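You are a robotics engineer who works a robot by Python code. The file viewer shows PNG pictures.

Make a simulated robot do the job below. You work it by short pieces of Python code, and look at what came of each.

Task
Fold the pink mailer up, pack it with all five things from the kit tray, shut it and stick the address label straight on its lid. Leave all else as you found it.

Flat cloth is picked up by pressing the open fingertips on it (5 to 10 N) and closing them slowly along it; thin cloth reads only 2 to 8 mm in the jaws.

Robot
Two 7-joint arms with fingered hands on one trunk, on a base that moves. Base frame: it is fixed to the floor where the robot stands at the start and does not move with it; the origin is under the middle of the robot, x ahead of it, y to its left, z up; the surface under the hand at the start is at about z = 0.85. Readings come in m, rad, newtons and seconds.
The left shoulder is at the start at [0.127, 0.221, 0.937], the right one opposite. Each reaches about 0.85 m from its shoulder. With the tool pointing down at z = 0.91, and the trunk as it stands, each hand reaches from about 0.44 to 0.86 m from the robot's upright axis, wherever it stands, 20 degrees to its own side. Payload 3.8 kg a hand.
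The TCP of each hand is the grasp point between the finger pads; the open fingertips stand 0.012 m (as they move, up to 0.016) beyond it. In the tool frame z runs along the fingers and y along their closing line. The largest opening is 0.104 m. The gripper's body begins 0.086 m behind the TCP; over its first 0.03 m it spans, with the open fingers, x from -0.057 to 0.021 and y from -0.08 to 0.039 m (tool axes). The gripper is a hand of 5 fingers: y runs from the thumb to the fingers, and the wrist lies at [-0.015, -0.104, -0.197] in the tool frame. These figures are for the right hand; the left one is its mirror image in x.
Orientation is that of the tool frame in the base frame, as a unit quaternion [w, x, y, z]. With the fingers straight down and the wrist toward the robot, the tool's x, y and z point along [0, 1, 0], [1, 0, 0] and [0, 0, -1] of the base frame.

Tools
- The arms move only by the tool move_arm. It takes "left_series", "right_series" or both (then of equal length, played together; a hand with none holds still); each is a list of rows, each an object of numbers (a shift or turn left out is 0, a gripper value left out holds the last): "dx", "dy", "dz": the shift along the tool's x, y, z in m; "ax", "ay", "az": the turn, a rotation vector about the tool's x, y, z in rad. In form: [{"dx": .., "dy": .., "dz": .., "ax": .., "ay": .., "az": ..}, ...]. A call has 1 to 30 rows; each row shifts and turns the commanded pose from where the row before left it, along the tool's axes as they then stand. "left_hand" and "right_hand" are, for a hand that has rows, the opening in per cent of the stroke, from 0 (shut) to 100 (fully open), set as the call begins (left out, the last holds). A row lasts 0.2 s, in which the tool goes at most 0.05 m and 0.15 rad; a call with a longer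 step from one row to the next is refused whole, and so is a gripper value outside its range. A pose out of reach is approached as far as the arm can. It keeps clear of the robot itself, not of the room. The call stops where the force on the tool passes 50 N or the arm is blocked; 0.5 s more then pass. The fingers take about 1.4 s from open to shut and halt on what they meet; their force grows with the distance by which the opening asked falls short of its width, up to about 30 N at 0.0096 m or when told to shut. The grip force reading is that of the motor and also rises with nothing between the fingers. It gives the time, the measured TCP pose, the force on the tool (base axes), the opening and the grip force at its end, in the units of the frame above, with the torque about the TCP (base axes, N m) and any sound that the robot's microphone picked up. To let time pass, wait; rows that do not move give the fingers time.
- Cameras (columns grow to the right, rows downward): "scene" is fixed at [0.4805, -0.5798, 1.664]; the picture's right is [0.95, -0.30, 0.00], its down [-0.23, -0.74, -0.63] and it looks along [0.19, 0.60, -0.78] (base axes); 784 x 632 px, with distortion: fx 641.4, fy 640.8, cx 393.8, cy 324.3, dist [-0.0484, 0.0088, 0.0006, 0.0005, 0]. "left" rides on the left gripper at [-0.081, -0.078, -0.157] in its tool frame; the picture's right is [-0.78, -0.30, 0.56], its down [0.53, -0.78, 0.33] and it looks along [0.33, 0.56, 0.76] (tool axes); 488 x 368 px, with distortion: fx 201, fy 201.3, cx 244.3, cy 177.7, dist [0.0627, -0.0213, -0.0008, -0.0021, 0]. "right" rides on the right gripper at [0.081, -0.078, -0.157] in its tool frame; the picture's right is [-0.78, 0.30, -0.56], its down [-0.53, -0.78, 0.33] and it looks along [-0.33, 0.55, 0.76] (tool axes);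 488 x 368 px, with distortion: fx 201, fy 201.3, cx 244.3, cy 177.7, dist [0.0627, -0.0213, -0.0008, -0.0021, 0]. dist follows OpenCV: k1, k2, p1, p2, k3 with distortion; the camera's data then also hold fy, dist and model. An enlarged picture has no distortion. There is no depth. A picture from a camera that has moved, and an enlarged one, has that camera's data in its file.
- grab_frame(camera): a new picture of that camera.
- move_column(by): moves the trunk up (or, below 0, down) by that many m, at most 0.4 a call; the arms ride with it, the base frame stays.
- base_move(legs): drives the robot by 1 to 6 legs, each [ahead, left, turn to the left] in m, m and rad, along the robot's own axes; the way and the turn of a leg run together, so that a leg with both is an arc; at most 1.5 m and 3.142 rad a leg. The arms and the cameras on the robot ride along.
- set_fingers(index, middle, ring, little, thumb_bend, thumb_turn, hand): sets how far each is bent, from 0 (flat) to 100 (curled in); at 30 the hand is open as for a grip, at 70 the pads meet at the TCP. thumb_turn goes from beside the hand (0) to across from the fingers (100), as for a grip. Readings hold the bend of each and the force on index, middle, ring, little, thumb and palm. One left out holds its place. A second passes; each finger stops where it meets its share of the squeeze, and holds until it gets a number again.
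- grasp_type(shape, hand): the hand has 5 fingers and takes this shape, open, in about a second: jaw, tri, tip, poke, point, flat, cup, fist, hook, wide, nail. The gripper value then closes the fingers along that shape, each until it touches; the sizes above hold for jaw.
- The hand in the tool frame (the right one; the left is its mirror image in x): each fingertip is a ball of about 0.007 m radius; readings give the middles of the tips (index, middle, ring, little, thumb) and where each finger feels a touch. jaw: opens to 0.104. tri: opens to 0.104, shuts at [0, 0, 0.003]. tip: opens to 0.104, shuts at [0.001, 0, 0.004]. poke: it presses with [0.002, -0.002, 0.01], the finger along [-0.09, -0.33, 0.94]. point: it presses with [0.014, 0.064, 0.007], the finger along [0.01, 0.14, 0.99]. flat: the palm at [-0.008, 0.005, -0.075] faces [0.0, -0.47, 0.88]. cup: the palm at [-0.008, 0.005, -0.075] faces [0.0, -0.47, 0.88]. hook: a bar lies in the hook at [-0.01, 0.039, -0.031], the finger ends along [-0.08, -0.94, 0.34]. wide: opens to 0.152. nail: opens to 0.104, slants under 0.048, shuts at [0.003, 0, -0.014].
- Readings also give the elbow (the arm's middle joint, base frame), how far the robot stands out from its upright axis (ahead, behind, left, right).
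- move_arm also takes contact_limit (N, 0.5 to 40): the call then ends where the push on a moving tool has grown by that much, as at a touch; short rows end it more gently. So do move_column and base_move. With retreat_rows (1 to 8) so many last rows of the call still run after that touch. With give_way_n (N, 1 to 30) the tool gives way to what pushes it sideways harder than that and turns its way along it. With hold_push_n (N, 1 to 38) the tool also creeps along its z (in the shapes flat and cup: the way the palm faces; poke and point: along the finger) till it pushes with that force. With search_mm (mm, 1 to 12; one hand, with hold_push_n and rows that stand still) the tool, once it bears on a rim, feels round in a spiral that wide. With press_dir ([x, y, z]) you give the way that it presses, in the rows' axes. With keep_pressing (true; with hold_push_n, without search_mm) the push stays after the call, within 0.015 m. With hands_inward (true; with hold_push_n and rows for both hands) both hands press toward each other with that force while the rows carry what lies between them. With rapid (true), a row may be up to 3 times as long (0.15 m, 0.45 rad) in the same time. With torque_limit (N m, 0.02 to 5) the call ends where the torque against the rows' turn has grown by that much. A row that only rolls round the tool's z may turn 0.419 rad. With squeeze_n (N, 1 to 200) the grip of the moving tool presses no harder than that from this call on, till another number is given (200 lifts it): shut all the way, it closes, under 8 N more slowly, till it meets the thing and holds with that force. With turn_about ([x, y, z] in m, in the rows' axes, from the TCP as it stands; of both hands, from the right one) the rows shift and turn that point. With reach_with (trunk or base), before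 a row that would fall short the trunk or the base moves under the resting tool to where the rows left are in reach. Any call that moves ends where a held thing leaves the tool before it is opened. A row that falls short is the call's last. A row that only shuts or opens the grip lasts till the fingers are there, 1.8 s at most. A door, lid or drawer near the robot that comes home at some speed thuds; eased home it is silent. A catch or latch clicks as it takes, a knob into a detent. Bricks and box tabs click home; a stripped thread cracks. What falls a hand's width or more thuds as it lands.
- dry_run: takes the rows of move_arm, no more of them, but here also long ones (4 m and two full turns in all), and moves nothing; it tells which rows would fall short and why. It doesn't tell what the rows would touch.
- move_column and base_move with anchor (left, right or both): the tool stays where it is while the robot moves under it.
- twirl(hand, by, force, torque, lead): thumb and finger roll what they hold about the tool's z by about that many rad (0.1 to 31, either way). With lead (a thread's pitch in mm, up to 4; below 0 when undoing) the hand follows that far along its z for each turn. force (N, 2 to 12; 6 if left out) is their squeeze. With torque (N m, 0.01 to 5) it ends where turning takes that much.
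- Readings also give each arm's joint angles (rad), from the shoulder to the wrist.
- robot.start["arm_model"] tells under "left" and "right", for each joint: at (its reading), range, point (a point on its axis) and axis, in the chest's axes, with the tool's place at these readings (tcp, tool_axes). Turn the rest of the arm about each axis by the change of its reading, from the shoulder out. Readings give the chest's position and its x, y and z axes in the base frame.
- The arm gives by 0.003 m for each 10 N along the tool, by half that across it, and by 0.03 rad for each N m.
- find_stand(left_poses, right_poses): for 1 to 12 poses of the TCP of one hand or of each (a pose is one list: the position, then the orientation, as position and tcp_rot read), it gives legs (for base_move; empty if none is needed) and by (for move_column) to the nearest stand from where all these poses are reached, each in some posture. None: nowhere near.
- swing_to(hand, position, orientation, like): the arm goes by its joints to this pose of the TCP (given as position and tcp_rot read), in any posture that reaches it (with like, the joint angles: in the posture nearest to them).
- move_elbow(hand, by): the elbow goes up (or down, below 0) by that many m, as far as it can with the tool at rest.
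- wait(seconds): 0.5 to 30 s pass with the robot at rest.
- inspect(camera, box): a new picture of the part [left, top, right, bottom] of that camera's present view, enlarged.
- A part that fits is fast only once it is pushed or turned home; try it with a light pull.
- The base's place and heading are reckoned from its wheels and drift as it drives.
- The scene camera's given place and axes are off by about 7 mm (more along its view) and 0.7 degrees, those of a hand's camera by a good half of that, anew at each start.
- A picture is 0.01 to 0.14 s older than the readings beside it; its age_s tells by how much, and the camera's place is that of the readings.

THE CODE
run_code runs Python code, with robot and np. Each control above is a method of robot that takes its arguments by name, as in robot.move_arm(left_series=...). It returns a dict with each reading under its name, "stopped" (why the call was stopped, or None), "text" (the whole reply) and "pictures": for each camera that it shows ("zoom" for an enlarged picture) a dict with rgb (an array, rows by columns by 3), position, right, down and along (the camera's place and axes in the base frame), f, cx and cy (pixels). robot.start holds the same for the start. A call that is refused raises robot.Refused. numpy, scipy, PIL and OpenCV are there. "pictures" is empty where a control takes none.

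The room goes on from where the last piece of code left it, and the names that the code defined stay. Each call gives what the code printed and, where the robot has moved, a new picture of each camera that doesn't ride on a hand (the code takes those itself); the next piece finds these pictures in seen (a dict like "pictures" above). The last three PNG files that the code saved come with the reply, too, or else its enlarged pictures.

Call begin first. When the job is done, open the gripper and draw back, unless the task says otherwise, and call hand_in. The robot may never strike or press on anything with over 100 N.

Request:
begin()

```text
The code runs in /workdir/runs/start0.
time: 0.0
left_position: [0.5076, 0.2366, 1.0961]
left_tcp_rot: [0.0, 0.707, 0.707, -0.001]
left_wrist_force: [-0.1, -0.4, 0.8]
left_moment: [-0.02, 0.0, -0.01]
left_finger_gap: 0.1039
left_finger_force: 0.1
left_shape: jaw
left_bend: [30.0, 30.0, 30.0, 30.0, 30.0, 97.0]
left_finger forces: [0.0, 0.0, 0.1, 0.0, 0.0, 0.1]
left_fingertips: [[-0.0064, 0.0584, 0.0033], [0.0107, 0.0587, 0.004], [0.028, 0.0593, 0.0001], [0.0431, 0.0575, -0.0189], [0.0005, -0.0587, 0.0028]]
left_joint angles: [2.464, 0.908, -1.0, 1.712, 1.515, -2.011, 0.761]
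left_elbow: [0.297, 0.4377, 1.0402]
right_position: [0.4722, -0.1582, 1.0707]
right_tcp_rot: [0.0, 0.707, 0.707, 0.001]
right_wrist_force: [0.4, -0.2, 0.0]
right_moment: [-0.03, -0.04, -0.03]
right_finger_gap: 0.1035
right_finger_force: 0.2
right_shape: jaw
right_bend: [30.0, 30.0, 30.0, 30.0, 30.0, 97.0]
right_finger forces: [0.0, 0.0, 0.0, 0.0, 0.0, 0.0]
right_fingertips: [[0.0058, 0.0583, 0.0024], [-0.0109, 0.0588, 0.0036], [-0.0286, 0.0594, 0.0005], [-0.0431, 0.0574, -0.0194], [-0.0001, -0.0588, 0.0021]]
right_joint angles: [2.485, 0.812, -1.028, 1.89, 1.599, -2.011, 1.054]
right_elbow: [0.3164, -0.4183, 1.0519]
trunk travel left (down, up): [-0.05, 0.406]
robot x, y, heading: [-0.0024, -0.0001, -0.002]
stands out: [0.584, 0.316, 0.514, 0.492]
chest position: [0.09, 0.0003, 0.953]
chest axes: [[0.9097, 0.0, -0.4153], [0.0, 1.0, 0.0], [0.4153, 0.0, 0.9097]]
at 0 s; pictures: scene
```

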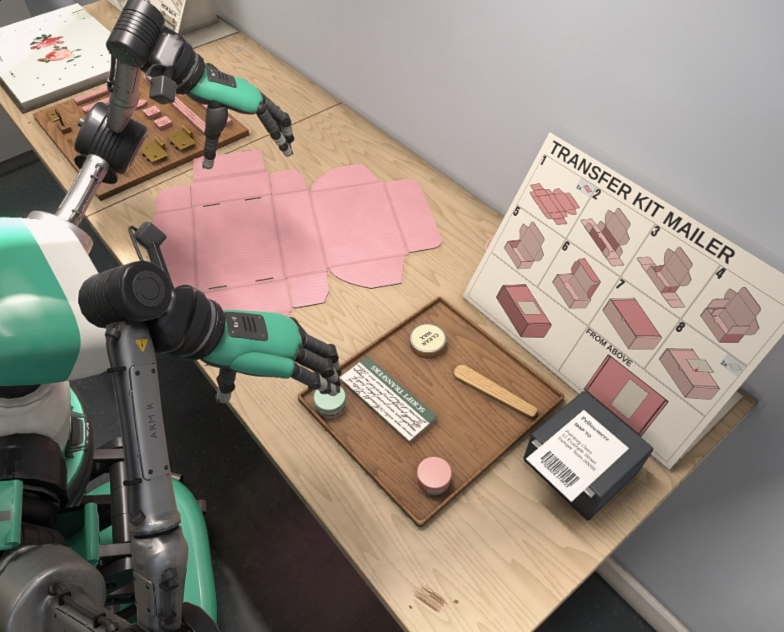

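```python
print(robot.start.keys())
print(robot.start['arm_model'])
r=robot.inspect(camera="scene", box=[460,120,784,480])
print(r['text'])
r=robot.inspect(camera="scene", box=[130,120,460,340])
r=robot.inspect(camera="scene", box=[290,280,680,540])
```

```text
dict_keys(['stopped', 'text', 'time', 'left_position', 'left_tcp_rot', 'left_wrist_force', 'left_moment', 'left_finger_gap', 'left_finger_force', 'left_shape', 'left_bend', 'left_finger forces', 'left_fingertips', 'left_joint angles', 'left_elbow', 'right_position', 'right_tcp_rot', 'right_wrist_force', 'right_moment', 'right_finger_gap', 'right_finger_force', 'right_shape', 'right_bend', 'right_finger forces', 'right_fingertips', 'right_joint angles', 'right_elbow', 'trunk travel left (down, up)', 'robot x, y, heading', 'stands out', 'chest position', 'chest axes', 'pictures', 'arm_model'])
{'left': {'at': [2.46475, 0.9067, -0.99955, 1.71164, 1.51442, -2.0101, 0.76079], 'range': [[-1.15192, 2.96706], [-0.40143, 2.56563], [-2.56563, 2.56563], [0.03491, 2.51327], [-2.86234, 2.86234], [-2.00713, 2.00713], [-3.00197, 3.00197]], 'point': [[0.0396, 0.1521, 0.0001], [0.0396, 0.2211, 0.0001], [0.0734, 0.2901, 0.0422], [0.152, 0.4357, 0.1658], [0.1569, 0.3911, 0.2652], [0.1433, 0.252, 0.4389], [0.1916, 0.252, 0.4127]], 'axis': [[0.0, -1.0, 0.0], [-0.7798, 0.0, 0.6261], [-0.3859, -0.7875, -0.4806], [0.9225, -0.3333, -0.1946], [0.0611, 0.6239, -0.7791], [-0.3284, -0.7245, -0.606], [-0.8791, -0.0003, 0.4767]], 'slides': [False, False, False, False, False, False, False], 'tcp': [0.3202, 0.237, 0.3029], 'tool_axes': [[-0.0004, 1.0, -0.0002], [0.9098, 0.0004, 0.4152], [0.4152, 0.0, -0.9098]]}, 'right': {'at': [2.48517, 0.81175, -1.0287, 1.88967, 1.59855, -2.0101, 1.05453], 'range': [[-1.15192, 2.96706], [-0.40143, 2.56563], [-2.56563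, 2.56563], [0.03491, 2.51327], [-2.86234, 2.86234], [-2.00713, 2.00713], [-3.00197, 3.00197]], 'point': [[0.0396, -0.1521, 0.0001], [0.0396, -0.2211, 0.0001], [0.0763, -0.2847, 0.0479], [0.1613, -0.4156, 0.1833], [0.156, -0.3478, 0.2686], [0.1203, -0.1723, 0.4014], [0.1687, -0.1723, 0.3752]], 'axis': [[0.0, -1.0, 0.0], [0.7925, 0.0, -0.6099], [0.4198, -0.7255, 0.5453], [-0.9071, -0.3551, 0.2258], [-0.1599, 0.7872, 0.5955], [0.4143, -0.4941, 0.7644], [0.8789, -0.0008, -0.4769]], 'slides': [False, False, False, False, False, False, False], 'tcp': [0.2972, -0.1574, 0.2653], 'tool_axes': [[0.0009, 1.0, 0.0], [0.9099, -0.0009, 0.4149], [0.4149, -0.0003, -0.9099]]}}
1.73 times; it has an f, cx and cy of its own
at 0 s; pictures: 002_zoom.png, 003_zoom.png, 004_zoom.png
```

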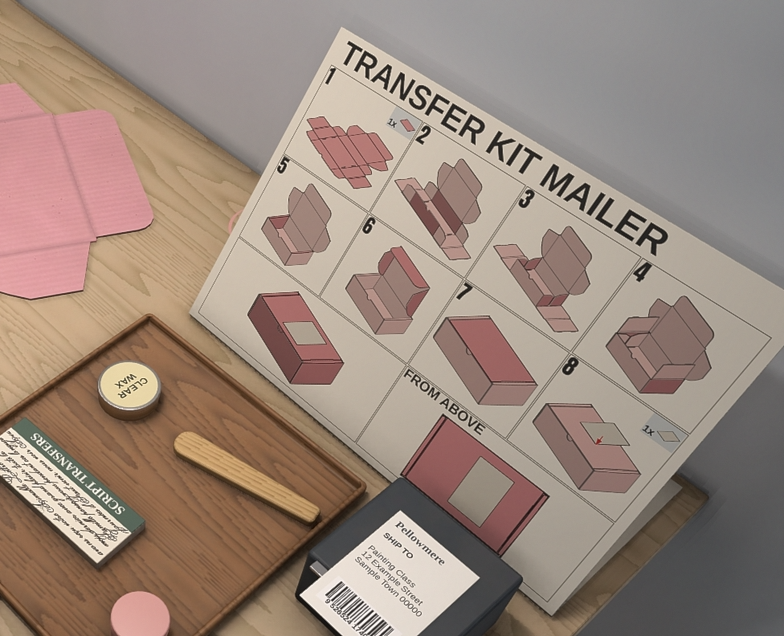

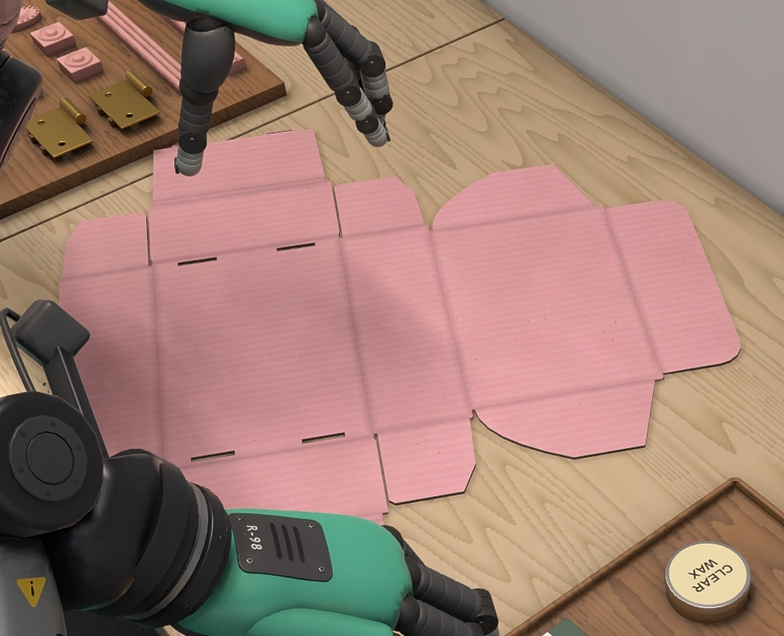

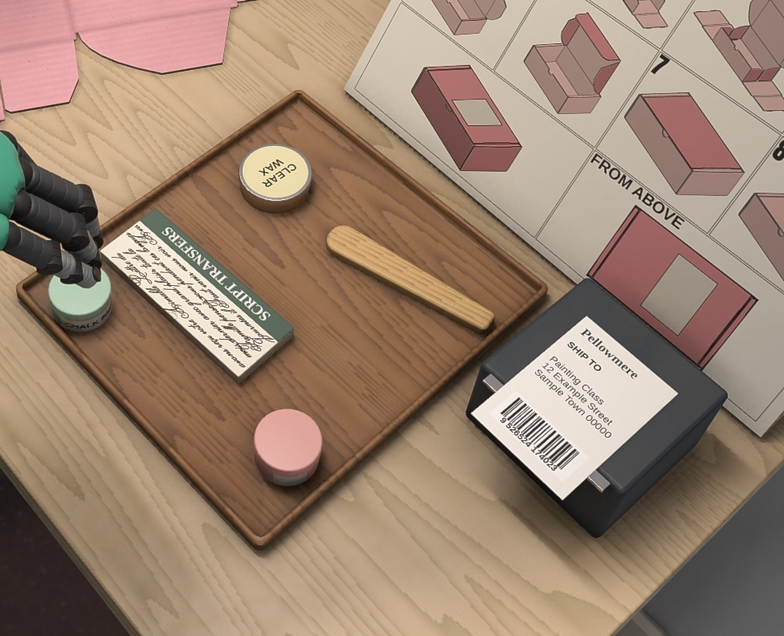

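```python
r=robot.inspect(camera="scene", box=[515,150,645,255])
r=robot.inspect(camera="scene", box=[625,215,775,355])
r=robot.inspect(camera="scene", box=[485,215,615,345])
```

```text
at 0 s; pictures: 005_zoom.png, 006_zoom.png, 007_zoom.png
```

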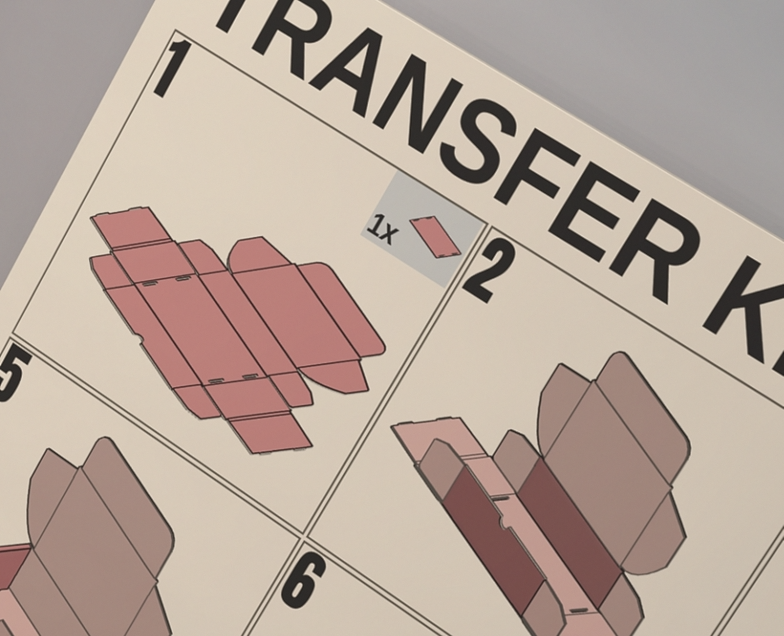

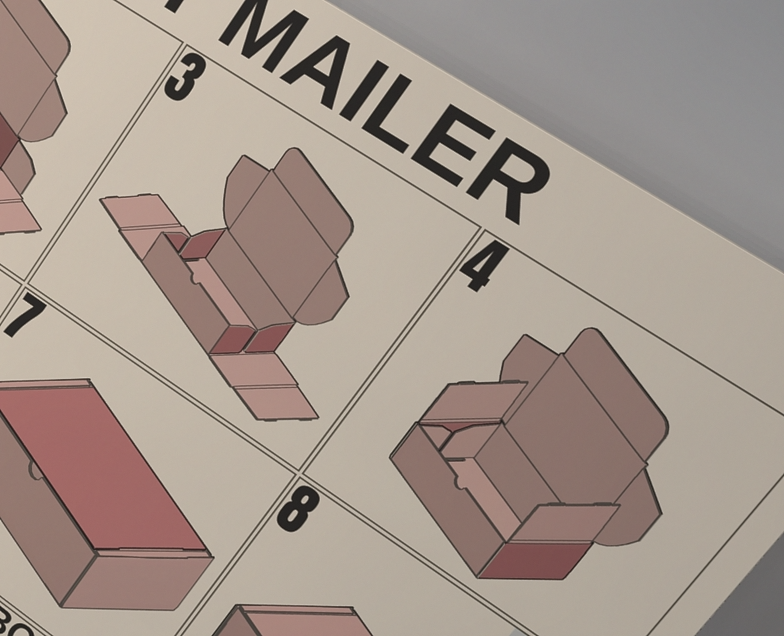

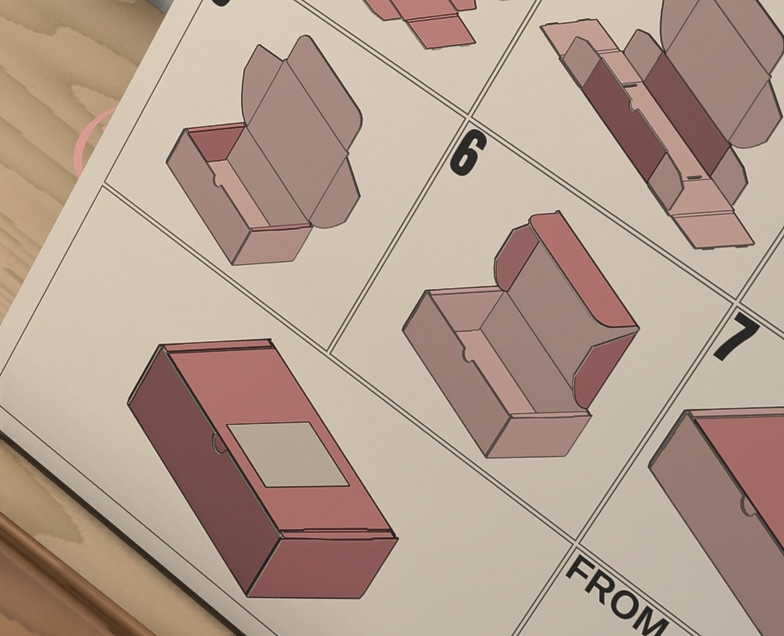

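```python
r=robot.inspect(camera="scene", box=[580,290,750,440])
from PIL import Image
for c in ['left','right']:
    r=robot.grab_frame(camera=c)
    Image.fromarray(r['pictures'][c]['rgb']).resize((976,736),Image.LANCZOS).save(c+'.png')
    print({k:v for k,v in r['pictures'][c].items() if k!='rgb'})
print({k:v for k,v in robot.start['pictures']['scene'].items() if k!='rgb'})
```

```text
{'position': array([0.4312, 0.1561, 1.2529]), 'right': array([-0.296 , -0.776 , -0.5571]), 'down': array([-0.7764,  0.5351, -0.3329]), 'along': array([ 0.5564,  0.334 , -0.7609]), 'f': 201.0, 'cx': 244.3, 'cy': 177.7, 'fy': 201.3, 'dist': array([ 0.0627, -0.0213, -0.0008, -0.0021,  0.    ]), 'model': 'radial', 'age_s': 0.051}
{'position': array([ 0.3934, -0.0765,  1.228 ]), 'right': array([ 0.2961, -0.776 ,  0.5569]), 'down': array([-0.7773, -0.5347, -0.3317]), 'along': array([ 0.5552, -0.3347, -0.7615]), 'f': 201.0, 'cx': 244.3, 'cy': 177.7, 'fy': 201.3, 'dist': array([ 0.0627, -0.0213, -0.0008, -0.0021,  0.    ]), 'model': 'radial', 'age_s': 0.051}
{'position': array([ 0.4805, -0.5798,  1.664 ]), 'right': array([ 0.9536, -0.3009,  0.    ]), 'down': array([-0.2337, -0.7407, -0.6299]), 'along': array([ 0.1896,  0.6007, -0.7767]), 'f': 641.4, 'cx': 393.8, 'cy': 324.3, 'fy': 640.8, 'dist': array([-0.0484,  0.0088,  0.0006,  0.0005,  0.    ]), 'model': 'radial', 'age_s': 0.045}
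at 0 s; pictures: left.png, right.png
```

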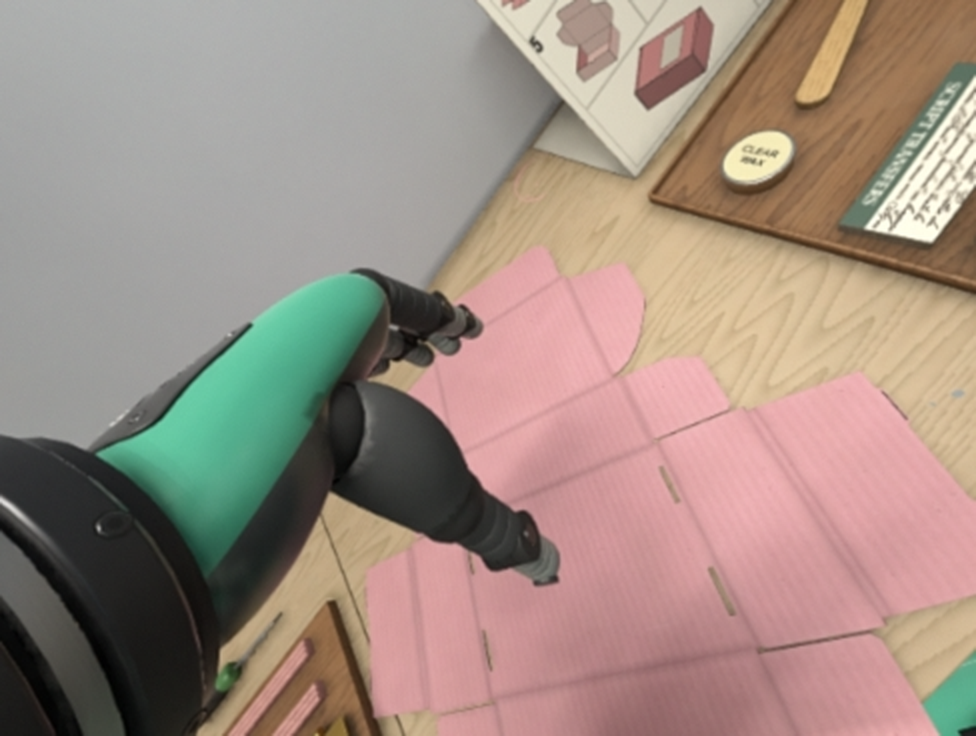

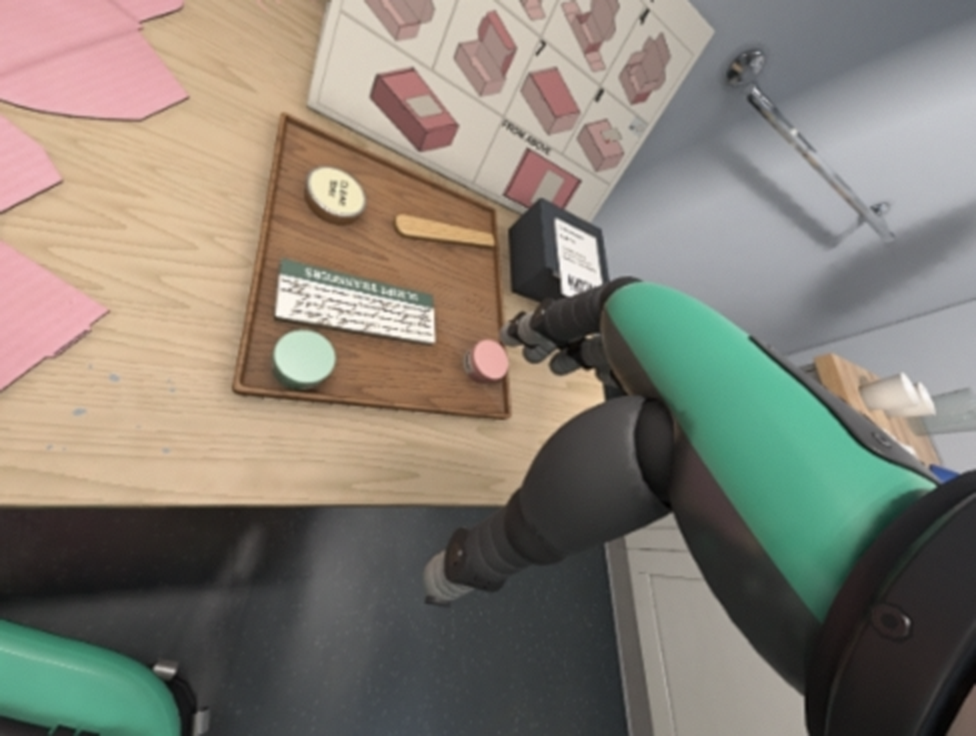

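```python
import cv2
from PIL import Image, ImageDraw
from scipy.spatial.transform import Rotation as Rot
np.set_printoptions(precision=4,suppress=True,linewidth=160)
def camR(p): return np.array([p['right'],p['down'],p['along']],float)
def camK(p): return np.array([[p['f'],0,p['cx']],[0,p.get('fy',p['f']),p['cy']],[0,0,1.]])
def camD(p):
    d=p.get('dist',None)
    return np.zeros(5) if d is None else np.array(d,float)
def proj(p,P):
    P=np.atleast_2d(np.array(P,float)); Q=(P-p['position'])@camR(p).T
    x=Q[:,0]/Q[:,2]; y=Q[:,1]/Q[:,2]; k1,k2,p1,p2,k3=camD(p); r2=x*x+y*y
    f=1+k1*r2+k2*r2*r2+k3*r2**3
    xd=x*f+2*p1*x*y+p2*(r2+2*x*x); yd=y*f+p1*(r2+2*y*y)+2*p2*x*y
    K=camK(p); uv=np.stack([K[0,0]*xd+K[0,2],K[1,1]*yd+K[1,2]],1)
    uv[(Q[:,2]<=0)|(r2>3.2)]=-1e4
    return uv
def ray(p,u,v):
    n=cv2.undistortPoints(np.array([[[u,v]]],float),camK(p),camD(p))[0,0]
    d=camR(p).T@np.array([n[0],n[1],1.]); return d/np.linalg.norm(d)
def onz(p,u,v,z=0.85):
    d=ray(p,u,v); o=np.array(p['position']); return o+d*(z-o[2])/d[2]
def tri(obs):
    A=np.zeros((3,3));b=np.zeros(3)
    for p,u,v in obs:
        d=ray(p,u,v);M=np.eye(3)-np.outer(d,d);A+=M;b+=M@np.array(p['position'])
    X=np.linalg.solve(A,b)
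    return X,[float(np.linalg.norm(np.cross(X-p['position'],ray(p,u,v)))) for p,u,v in obs]
def topview(p,x0,x1,y0,y1,z=0.85,s=1500,name='top.png',grid=0.05):
    H=int((x1-x0)*s);W=int((y1-y0)*s)
    X,Y=np.meshgrid(x1-np.arange(H)/s,y1-np.arange(W)/s,indexing='ij')
    uv=proj(p,np.stack([X.ravel(),Y.ravel(),np.full(X.size,z)],1)).astype(np.float32)
    im=cv2.remap(np.ascontiguousarray(p['rgb']),uv[:,0].reshape(H,W),uv[:,1].reshape(H,W),cv2.INTER_CUBIC)
    I=Image.fromarray(im);d=ImageDraw.Draw(I)
    if grid:
        for x in np.arange(np.ceil(x0/grid)*grid,x1,grid):
            d.text((2,(x1-x)*s-5),'%.2f'%x,fill=(0,0,255))
            for y in np.arange(np.ceil(y0/grid)*grid,y1,grid):
                u=(y1-y)*s;v=(x1-x)*s;d.line([u-4,v,u+4,v],fill=(0,0,255));d.line([u,v-4,u,v+4],fill=(0,0,255))
        for y in np.arange(np.ceil(y0/grid)*grid,y1,grid): d.text(((y1-y)*s-10,2),'%.2f'%y,fill=(0,0,255))
    if name: I.save(name)
    return I
S0=robot.start['pictures']['scene']
topview(S0,0.25,1.05,-0.65,0.6,s=1000)
```

```text
at 0 s; pictures: top.png
```

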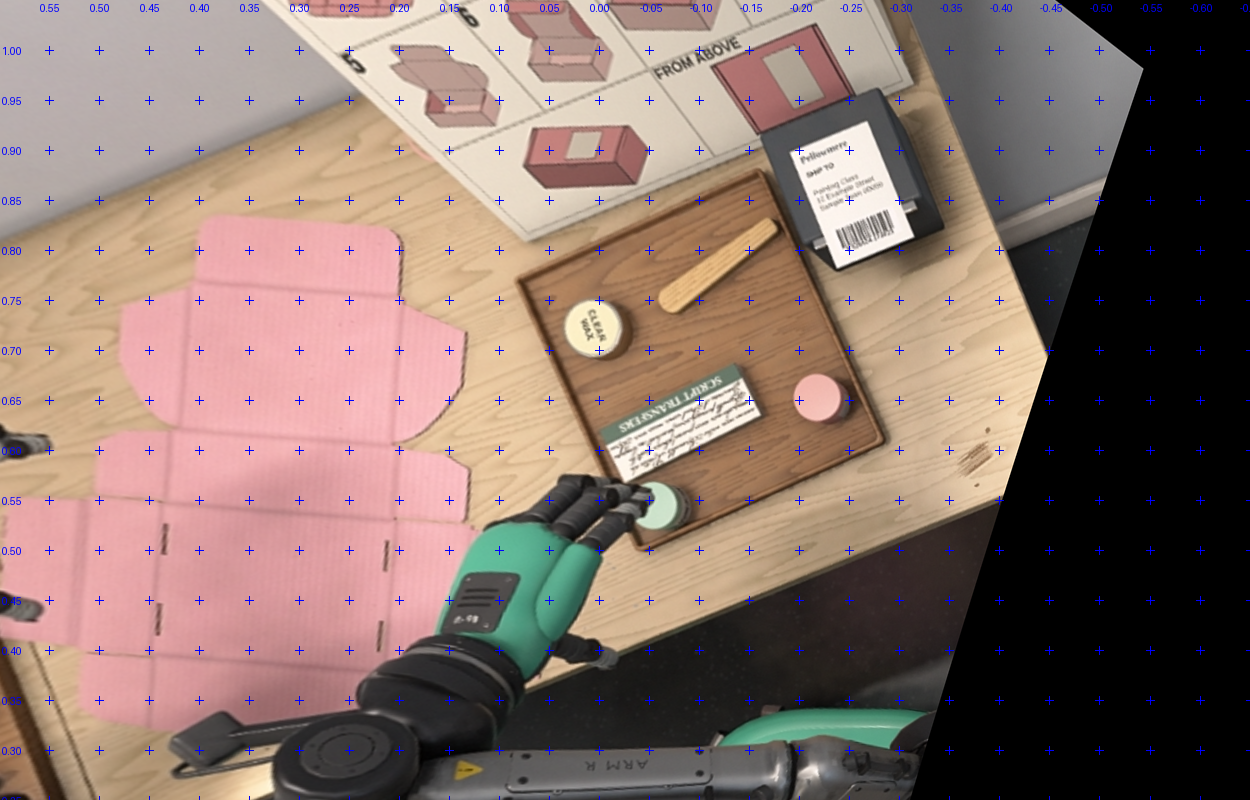

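```python
r=robot.inspect(camera="scene", box=[325,200,455,305])
r=robot.inspect(camera="scene", box=[225,230,355,335])
r=robot.inspect(camera="scene", box=[145,135,315,235])
```

```text
at 0 s; pictures: 011_zoom.png, 012_zoom.png, 013_zoom.png
```

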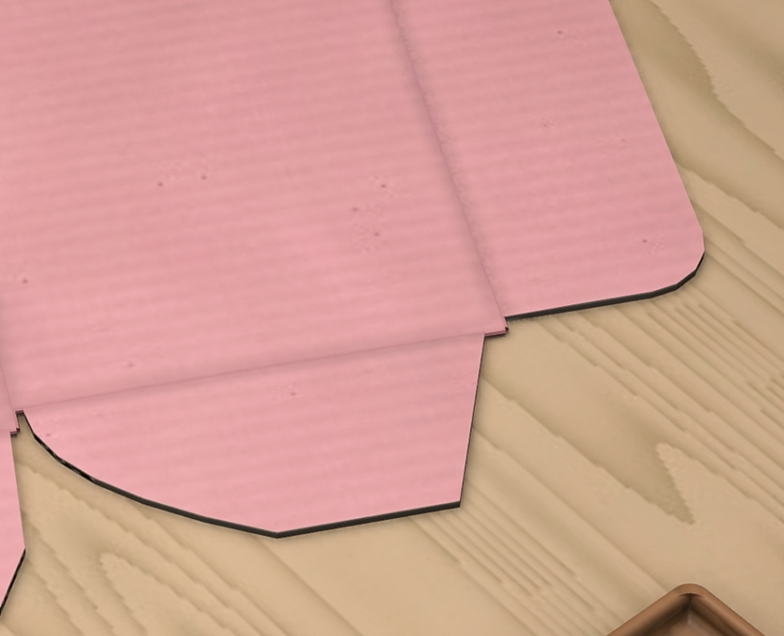

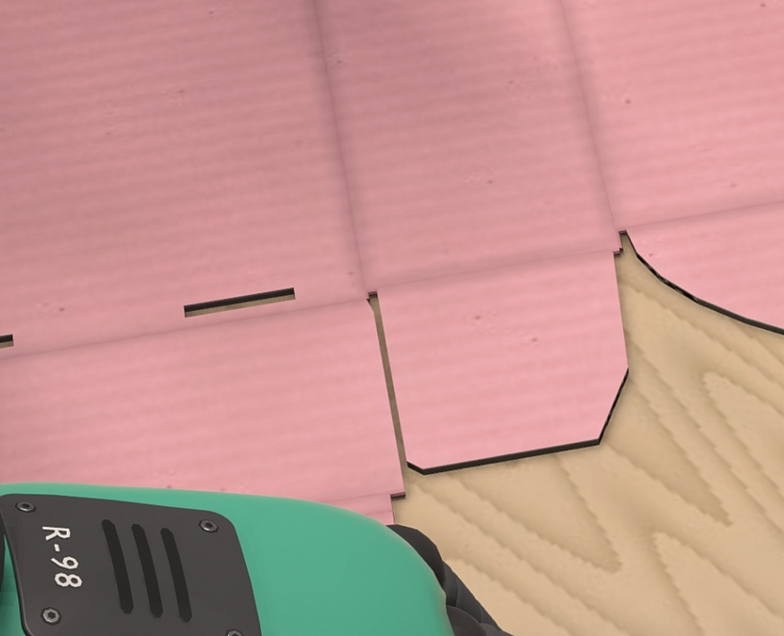

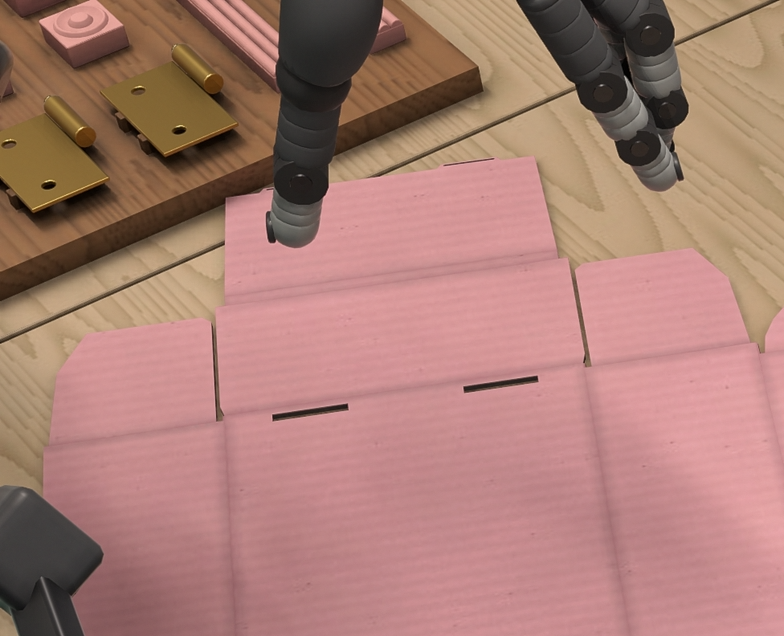

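```python
ST={'r':robot.start}
def upd(r):
    ST['r']=r; return r
def q2R(q): return Rot.from_quat([q[1],q[2],q[3],q[0]]).as_matrix()
def R2q(R):
    q=Rot.from_matrix(R).as_quat(); return [float(q[3]),float(q[0]),float(q[1]),float(q[2])]
def pose(h,r=None):
    r=r or ST['r']; return np.array(r[h+'_position'],float),q2R(r[h+'_tcp_rot'])
RD=np.array([[0,1,0],[1,0,0],[0,0,-1.]]).T
def Rx(a): return Rot.from_rotvec([np.radians(a),0,0]).as_matrix()
def Ry(a): return Rot.from_rotvec([0,np.radians(a),0]).as_matrix()
def Rz(a): return Rot.from_rotvec([0,0,np.radians(a)]).as_matrix()
def mkrow(a,b):
    d=a[1].T@(b[0]-a[0]); w=Rot.from_matrix(a[1].T@b[1]).as_rotvec()
    return dict(dx=float(d[0]),dy=float(d[1]),dz=float(d[2]),ax=float(w[0]),ay=float(w[1]),az=float(w[2]))
def nsteps(a,b,ds,da):
    return max(1,int(np.ceil(max(np.linalg.norm(b[0]-a[0])/ds,np.linalg.norm(Rot.from_matrix(a[1].T@b[1]).as_rotvec())/da)-1e-9)))
def interp(a,b,n):
    w=Rot.from_matrix(a[1].T@b[1]).as_rotvec()
    return [(a[0]+(b[0]-a[0])*k/n,a[1]@Rot.from_rotvec(w*k/n).as_matrix()) for k in range(1,n+1)]
def plan(L,Rr,ds,da):
    W={h:w for h,w in (('left',L),('right',Rr)) if w is not None}
    W={h:([w] if isinstance(w,tuple) else list(w)) for h,w in W.items()}
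    m=max(len(w) for w in W.values())
    for h in W: W[h]=[(np.array(p,float),np.array(R,float)) for p,R in W[h]]; W[h]+= [W[h][-1]]*(m-len(W[h]))
    cur={h:pose(h) for h in W}; rows={h:[] for h in W}
    for i in range(m):
        n=max(nsteps(cur[h],W[h][i],ds,da) for h in W)
        for h in W:
            for q in interp(cur[h],W[h][i],n):
                rows[h].append(mkrow(cur[h],q)); cur[h]=q
    return rows
def brief(r=None,hs=('left','right')):
    r=r or ST['r']
    for h in hs:
        print(h,'p',np.array(r[h+'_position']),'F',r[h+'_wrist_force'],'gap',r[h+'_finger_gap'],'ff',r[h+'_finger forces'])
    if r['stopped']: print('STOPPED',r['stopped'])
    extra=[l for l in r['text'].split('\n') if not l.startswith(('left_','right_','time','trunk travel','robot x','stands out','chest'))]
    if extra: print('  >>',' | '.join(extra))
def go(L=None,R=None,ds=0.035,da=0.12,quiet=False,hold=0,**kw):
    rows=plan(L,R,ds,da)
    for h in rows: rows[h]+=[dict(dx=0.)]*hold
    n=len(next(iter(rows.values())))
    for i in range(0,n,30):
        a={h+'_series':rows[h][i:i+30] for h in rows}
        r=upd(robot.move_arm(**a,**kw))
        if r['stopped']: break
    if not quiet: brief(r,list(rows))
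    for h,w in (('left',L),('right',R)):
        if w is not None and not r['stopped']:
            t=w if isinstance(w,tuple) else w[-1]
            p,Rm=pose(h); e=np.linalg.norm(p-t[0]); ea=np.linalg.norm(Rot.from_matrix(Rm.T@t[1]).as_rotvec())
            if e>0.004 or ea>0.04: print('  !!',h,'off by',p-t[0],round(ea,3))
    return r
def dry(L=None,R=None):
    rows=plan(L,R,0.5,0.7)
    r=robot.dry_run(**{h+'_series':rows[h] for h in rows}); print(r['text']); return r
def cam(c,name=None,k=2):
    p=robot.grab_frame(camera=c)['pictures'][c]
    if name is not False:
        im=Image.fromarray(p['rgb'])
        if c!='scene': im=im.resize((im.width*k,im.height*k),Image.LANCZOS)
        im.save(name or c+'.png')
    return p
def zoom(c,box,name=None):
    p=robot.inspect(camera=c,box=[int(b) for b in box])['pictures']['zoom']
    if name: Image.fromarray(p['rgb']).save(name)
    return p
L0=cam('left',False);R0=cam('right',False)
pl,Rl=pose('left');pr,Rr=pose('right')
r=go(L=(pl+[0,0.05,0.08],RD),R=(pr+[0.03,-0.15,0.08],RD))
print(r['text'])
L1=cam('left');R1=cam('right')
```

```text
left p [0.5069 0.2875 1.1754] F [0.3, 0.1, -0.6] gap 0.1039 ff [0.1, 0.0, 0.0, 0.0, 0.0, 0.0]
right p [ 0.4992 -0.3057  1.1515] F [0.2, 0.7, 0.9] gap 0.1035 ff [0.0, 0.0, 0.1, 0.1, 0.0, 0.0]
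  >> left joints allow a turn about the tool's z of: [1.222, -0.175] | right joints allow a turn about the tool's z of: [0.349, -1.222]
time: 1.6
left_position: [0.5069, 0.2875, 1.1754]
left_tcp_rot: [0.0, 0.707, 0.707, -0.001]
left_wrist_force: [0.3, 0.1, -0.6]
left_moment: [-0.03, 0.03, 0.0]
left_finger_gap: 0.1039
left_finger_force: 0.0
left_shape: jaw
left_bend: [30.0, 30.0, 30.0, 30.0, 30.0, 97.0]
left_finger forces: [0.1, 0.0, 0.0, 0.0, 0.0, 0.0]
left_fingertips: [[-0.0064, 0.0584, 0.0033], [0.0107, 0.0587, 0.004], [0.028, 0.0593, 0.0001], [0.0431, 0.0575, -0.0189], [0.0005, -0.0587, 0.0028]]
left_joint angles: [2.796, 0.848, -1.255, 1.342, 1.576, -2.014, 0.513]
left_elbow: [0.2675, 0.4198, 1.1014]
right_position: [0.4992, -0.3057, 1.1515]
right_tcp_rot: [0.0, 0.707, 0.707, 0.0]
right_wrist_force: [0.2, 0.7, 0.9]
right_moment: [0.0, -0.03, -0.02]
right_finger_gap: 0.1035
right_finger_force: 0.1
right_shape: jaw
right_bend: [30.0, 30.0, 30.0, 30.0, 30.0, 97.0]
right_finger forces: [0.0, 0.0, 0.1, 0.1, 0.0, 0.0]
right_fingertips: [[0.0058, 0.0583, 0.0024], [-0.0109, 0.0588, 0.0036], [-0.0286, 0.0594, 0.0005], [-0.0431, 0.0574, -0.0194], [-0.0001, -0.0588, 0.0021]]
right_joint angles: [2.733, 0.949, -1.211, 1.459, 1.576, -2.007, 0.518]
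right_elbow: [0.2639, -0.4406, 1.0735]
left joints allow a turn about the tool's z of: [1.222, -0.175]
right joints allow a turn about the tool's z of: [0.349, -1.222]
trunk travel left (down, up): [-0.05, 0.406]
robot x, y, heading: [-0.0024, -0.0001, -0.002]
stands out: [0.583, 0.316, 0.493, 0.514]
chest position: [0.0909, -0.0001, 0.9536]
chest axes: [[0.9104, 0.0, -0.4138], [-0.0001, 1.0, -0.0003], [0.4138, 0.0003, 0.9104]]
at 2 s; pictures: scene, left.png, right.png
```

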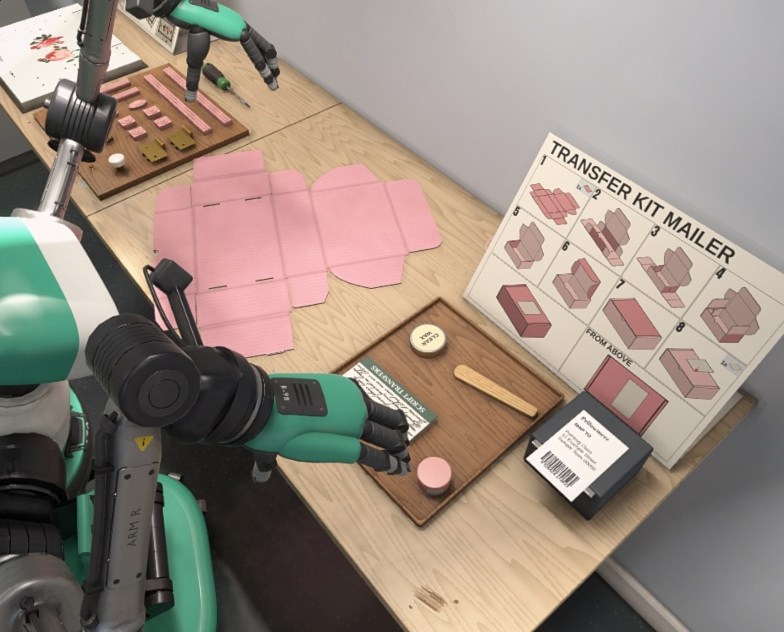

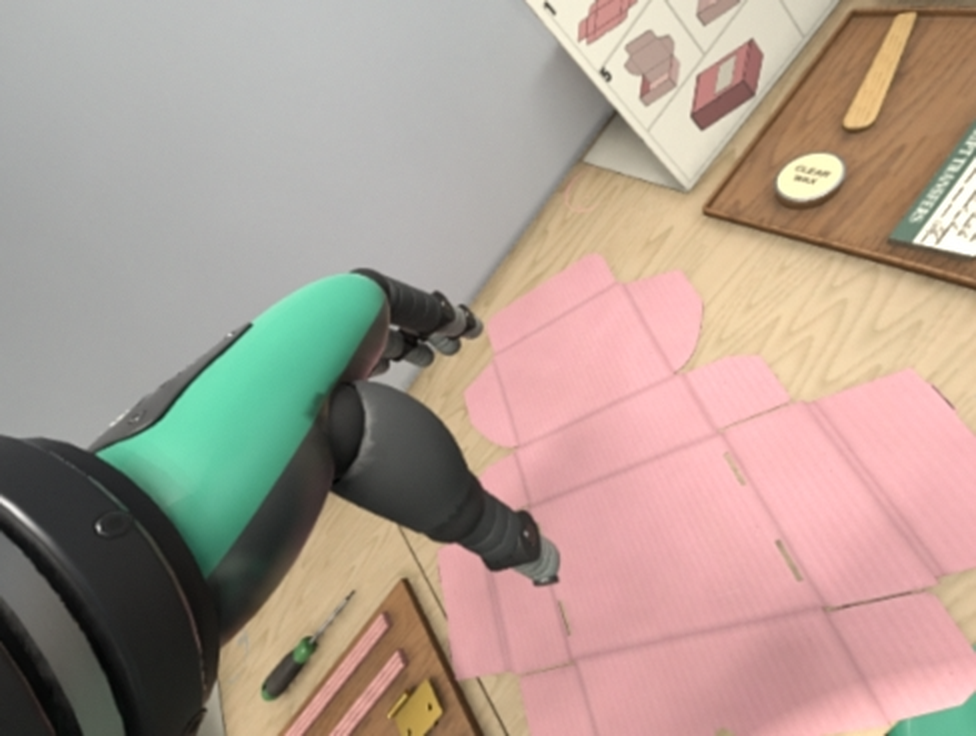

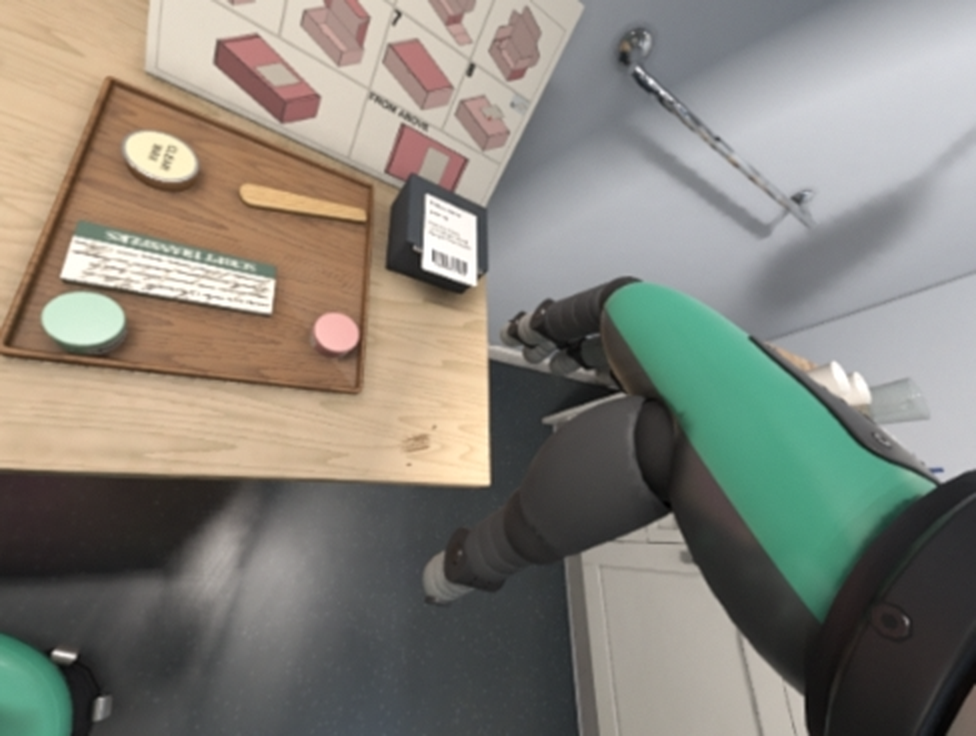

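```python
S1=seen['scene']
Z1=zoom('scene',[130,130,460,380])
topview(Z1,0.27,0.88,-0.02,0.68,z=0.853,s=1500,name='top.png')
topview(L1,0.27,0.88,-0.02,0.68,z=0.853,s=1500,name='topL.png')
```

```text
at 2 s; pictures: top.png, topL.png
```

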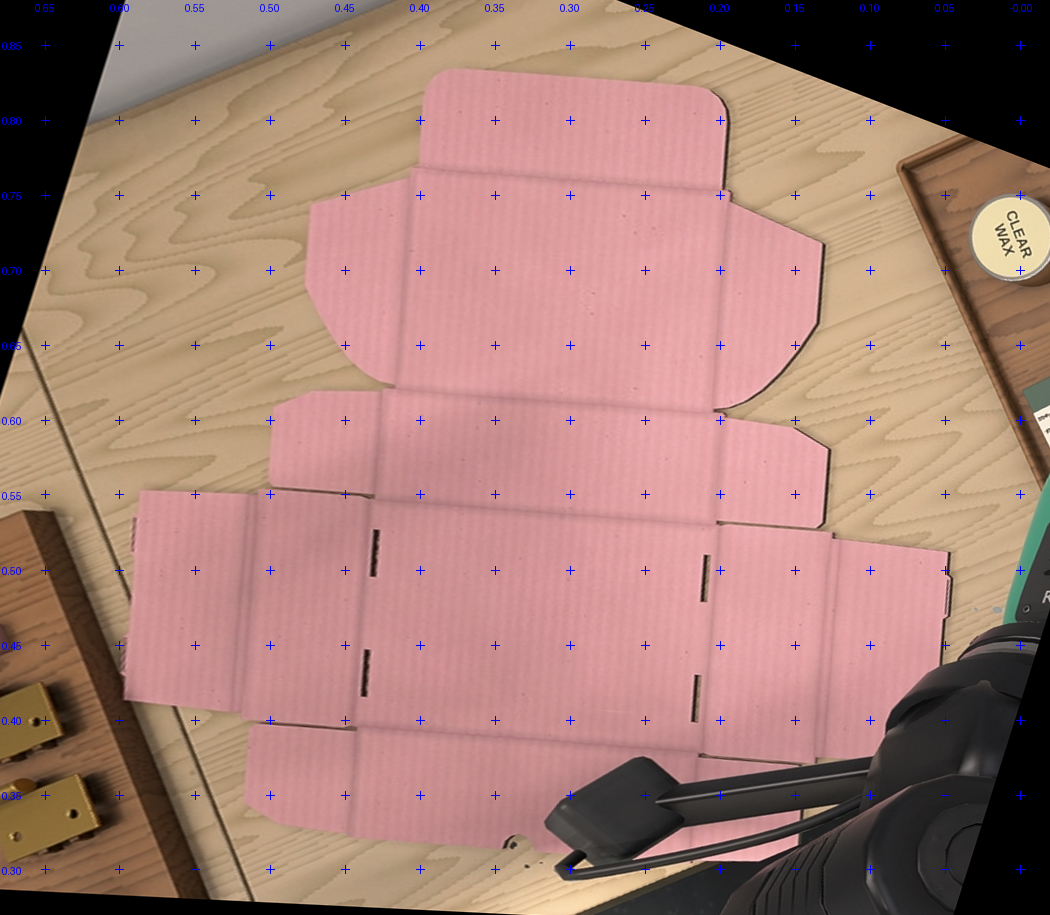

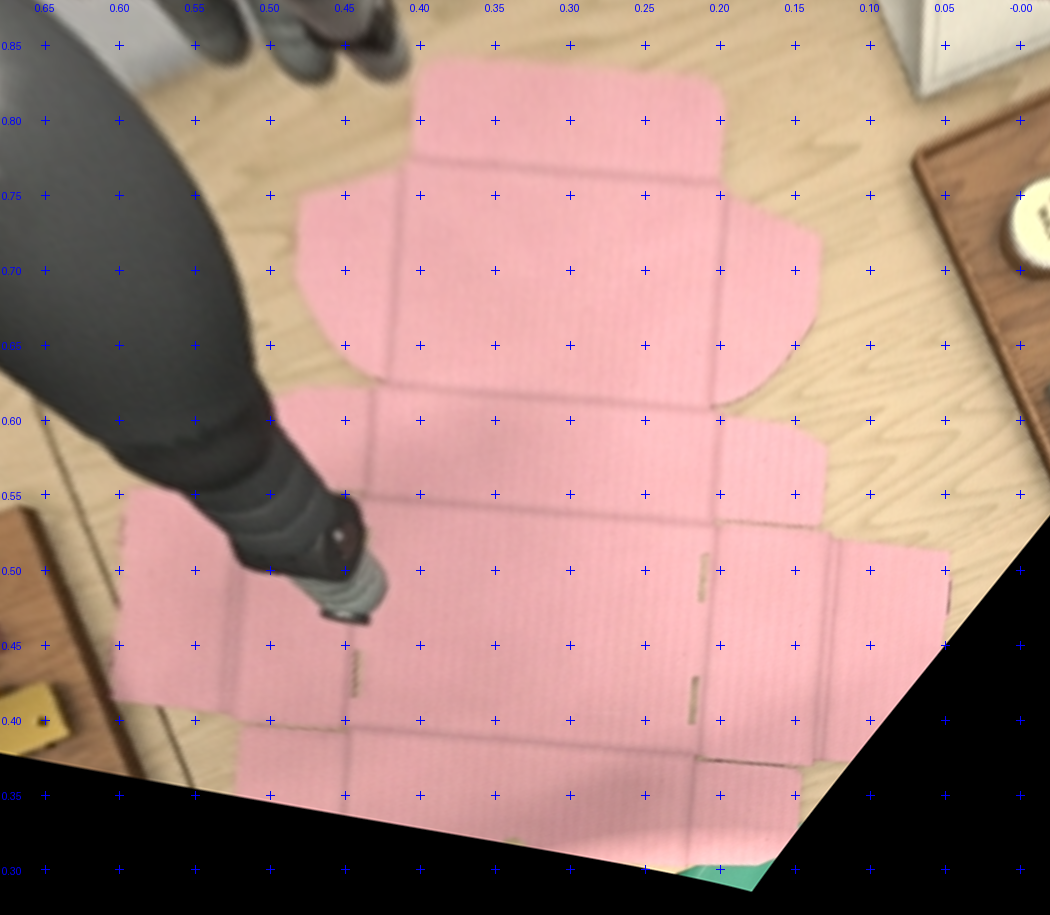

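```python
import time
t=time.time()
def fing(h,**kw):
    return upd(robot.set_fingers(hand=h,**kw))
def shape(h,s):
    return upd(robot.grasp_type(shape=s,hand=h))
TIPS={}
fing('right',thumb_bend=0,thumb_turn=0)
for b in [0,15,30,45,60,70,85,100]:
    r=fing('right',index=b,middle=b,ring=b,little=b)
    TIPS[b]=np.array(r['right_fingertips']); print(b,r['right_bend'],r['right_fingertips'])
fing('right',index=0,middle=0,ring=0,little=0)
for tt in [0,50,100]:
    for b in [0,30,70,100]:
        r=fing('right',thumb_bend=b,thumb_turn=tt); print(tt,b,r['right_bend'][4:],r['right_fingertips'][4])
print(time.time()-t)
```

```text
0 [9.0, 4.0, 0.0, 12.0, 6.0, 18.0] [[0.0108, 0.0855, -0.0134], [-0.011, 0.1008, -0.0164], [-0.0324, 0.0978, -0.0242], [-0.0508, 0.0693, -0.0277], [0.1007, -0.0557, -0.0659]]
15 [16.0, 15.0, 15.0, 13.0, 0.0, 4.0] [[0.0087, 0.0791, -0.0081], [-0.0096, 0.0839, -0.0026], [-0.03, 0.0809, -0.0095], [-0.0476, 0.0681, -0.0266], [0.1061, -0.0475, -0.0899]]
30 [31.0, 30.0, 30.0, 30.0, 0.0, 4.0] [[0.0068, 0.0571, 0.0022], [-0.0108, 0.0594, 0.0035], [-0.0271, 0.0595, -0.0006], [-0.0444, 0.0577, -0.0187], [0.1061, -0.0475, -0.0899]]
45 [33.0, 45.0, 44.0, 44.0, 0.0, 4.0] [[0.0078, 0.0528, 0.0034], [-0.0112, 0.0401, 0.0036], [-0.0282, 0.0411, 0.0013], [-0.0428, 0.042, -0.0134], [0.1061, -0.0475, -0.0899]]
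60 [43.0, 60.0, 60.0, 47.0, 0.0, 4.0] [[0.0055, 0.0357, 0.0075], [-0.0103, 0.02, 0.005], [-0.0276, 0.0211, 0.0002], [-0.0467, 0.0383, -0.0104], [0.1061, -0.0475, -0.0899]]
70 [70.0, 70.0, 70.0, 55.0, 0.0, 4.0] [[0.0062, 0.0068, 0.0037], [-0.0102, 0.0065, 0.0034], [-0.0283, 0.0075, -0.0006], [-0.042, 0.0242, -0.0092], [0.1061, -0.0475, -0.0899]]
85 [77.0, 81.0, 81.0, 67.0, 0.0, 4.0] [[0.005, -0.0095, -0.0069], [-0.0101, -0.0129, -0.0159], [-0.0241, -0.0151, -0.0217], [-0.041, 0.0085, -0.0099], [0.1061, -0.0475, -0.0899]]
100 [86.0, 93.0, 94.0, 72.0, 0.0, 4.0] [[0.0036, -0.0181, -0.0287], [-0.0099, -0.017, -0.0443], [-0.0232, -0.0201, -0.0512], [-0.0372, 0.0007, -0.0123], [0.1061, -0.0475, -0.0899]]
0 0 [0.0, 4.0] [0.1061, -0.0475, -0.0899]
0 30 [34.0, 3.0] [0.1081, -0.0288, -0.0807]
0 70 [77.0, 17.0] [0.0914, 0.014, -0.0599]
0 100 [100.0, 10.0] [0.0392, 0.042, -0.0494]
50 0 [5.0, 36.0] [0.082, -0.0688, -0.0397]
50 30 [31.0, 51.0] [0.0711, -0.0562, -0.0215]
50 70 [5.0, 45.0] [0.063, -0.0168, -0.0109]
50 100 [92.0, 25.0] [0.0398, 0.0299, -0.0275]
100 0 [2.0, 50.0] [0.0648, -0.0736, -0.0264]
100 30 [29.0, 94.0] [0.0047, -0.0599, 0.002]
100 70 [32.0, 100.0] [-0.0004, -0.0143, 0.0046]
100 100 [79.0, 82.0] [0.0056, 0.0185, -0.006]
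17.26608896255493
at 29 s; pictures: scene
```

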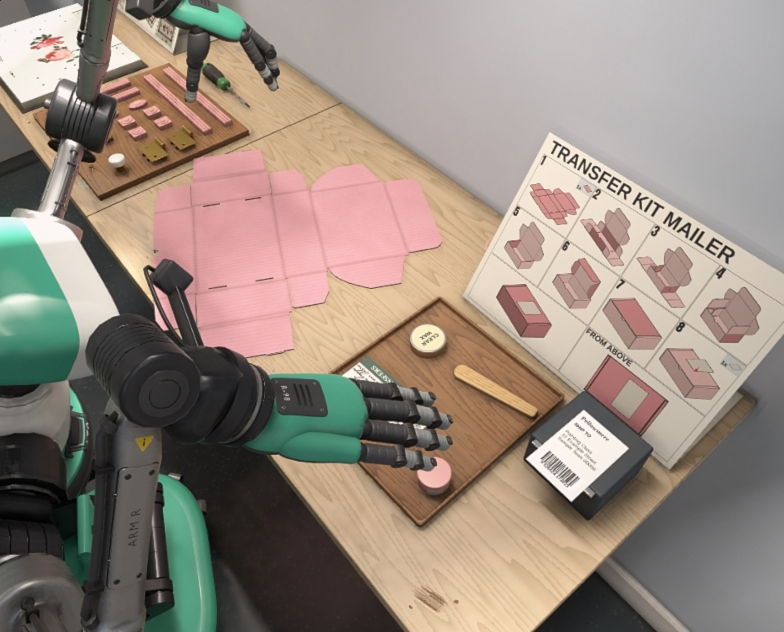

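```python
def wait(s=1): return upd(robot.wait(seconds=s))
def grip(h,v,n=3,**kw):
    return upd(robot.move_arm(**{h+'_series':[dict(dx=0.)]*n,h+'_hand':v},**kw))
ims=[]
def snap(lbl):
    p=zoom('scene',[240,340,470,520]); im=Image.fromarray(p['rgb']).resize((520,420)); ImageDraw.Draw(im).text((5,5),lbl,fill=(255,255,0)); ims.append(im)
    r=ST['r']; print(lbl,r['right_finger_gap'],r['right_bend'],r['right_fingertips'])
shape('right','nail');wait(1);snap('nail open')
grip('right',40,8);snap('nail 40')
grip('right',0,8);snap('nail 0')
for s in ['poke','point','flat','hook','wide','tip']:
    shape('right',s);wait(1.5);snap(s)
def sheet(ims,cols,name):
    w,h=ims[0].size; rows=(len(ims)+cols-1)//cols
    I=Image.new('RGB',(w*cols,h*rows))
    for i,im in enumerate(ims): I.paste(im,((i%cols)*w,(i//cols)*h))
    I.save(name)
sheet(ims,3,'shapes.png')
```

```text
nail open 0.104 [30.0, 93.0, 95.0, 96.0, 30.0, 97.0] [[-0.0001, 0.0581, 0.0026], [-0.0094, -0.005, -0.0476], [-0.0255, -0.0071, -0.0551], [-0.0357, -0.0079, -0.0615], [-0.0005, -0.06, 0.001]]
nail 40 0.0423 [64.0, 93.0, 95.0, 96.0, 42.0, 100.0] [[0.001, 0.0277, -0.0142], [-0.0094, -0.005, -0.0476], [-0.0255, -0.0071, -0.0551], [-0.0362, -0.0081, -0.062], [0.0013, -0.0291, -0.015]]
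nail 0 0.0001 [77.0, 100.0, 100.0, 100.0, 51.0, 100.0] [[0.004, 0.0033, -0.0142], [-0.0068, -0.0023, -0.058], [-0.0253, -0.0049, -0.0653], [-0.0376, -0.0053, -0.0699], [0.0023, -0.0062, -0.0146]]
poke 0.0001 [71.0, 93.0, 95.0, 96.0, 100.0, 100.0] [[0.0022, 0.0014, 0.0024], [-0.0087, -0.0038, -0.0465], [-0.0254, -0.0066, -0.0547], [-0.0367, -0.0086, -0.0624], [0.0064, -0.0033, -0.0408]]
point 0.0001 [29.0, 100.0, 100.0, 100.0, 99.0, 87.0] [[0.0131, 0.0592, 0.0028], [-0.01, -0.0072, -0.0581], [-0.024, -0.0087, -0.0617], [-0.0374, -0.0102, -0.0667], [0.0181, 0.031, -0.0257]]
flat 0.0001 [1.0, 1.0, 0.0, 0.0, 70.0, 0.0] [[0.0109, 0.0927, -0.0203], [-0.0112, 0.1065, -0.0186], [-0.0335, 0.098, -0.0249], [-0.0549, 0.0754, -0.0356], [0.0397, 0.0565, -0.0472]]
hook 0.0399 [60.0, 52.0, 58.0, 68.0, 74.0, 14.0] [[0.0087, 0.033, -0.017], [-0.011, 0.0369, -0.0098], [-0.0291, 0.0305, -0.0161], [-0.0458, 0.0214, -0.0304], [0.0487, 0.0491, -0.043]]
wide 0.1513 [14.0, 16.0, 13.0, 0.0, 0.0, 100.0] [[0.0058, 0.0823, -0.0146], [-0.0113, 0.0827, -0.0124], [-0.0275, 0.0826, -0.017], [-0.046, 0.0774, -0.0383], [0.0011, -0.0841, -0.015]]
tip 0.0978 [31.0, 93.0, 95.0, 96.0, 30.0, 97.0] [[0.0, 0.0583, 0.0015], [-0.0087, -0.0044, -0.0465], [-0.0246, -0.0076, -0.0554], [-0.0363, -0.0082, -0.0618], [-0.0007, -0.0593, 0.001]]
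at 53 s; pictures: scene, shapes.png
```

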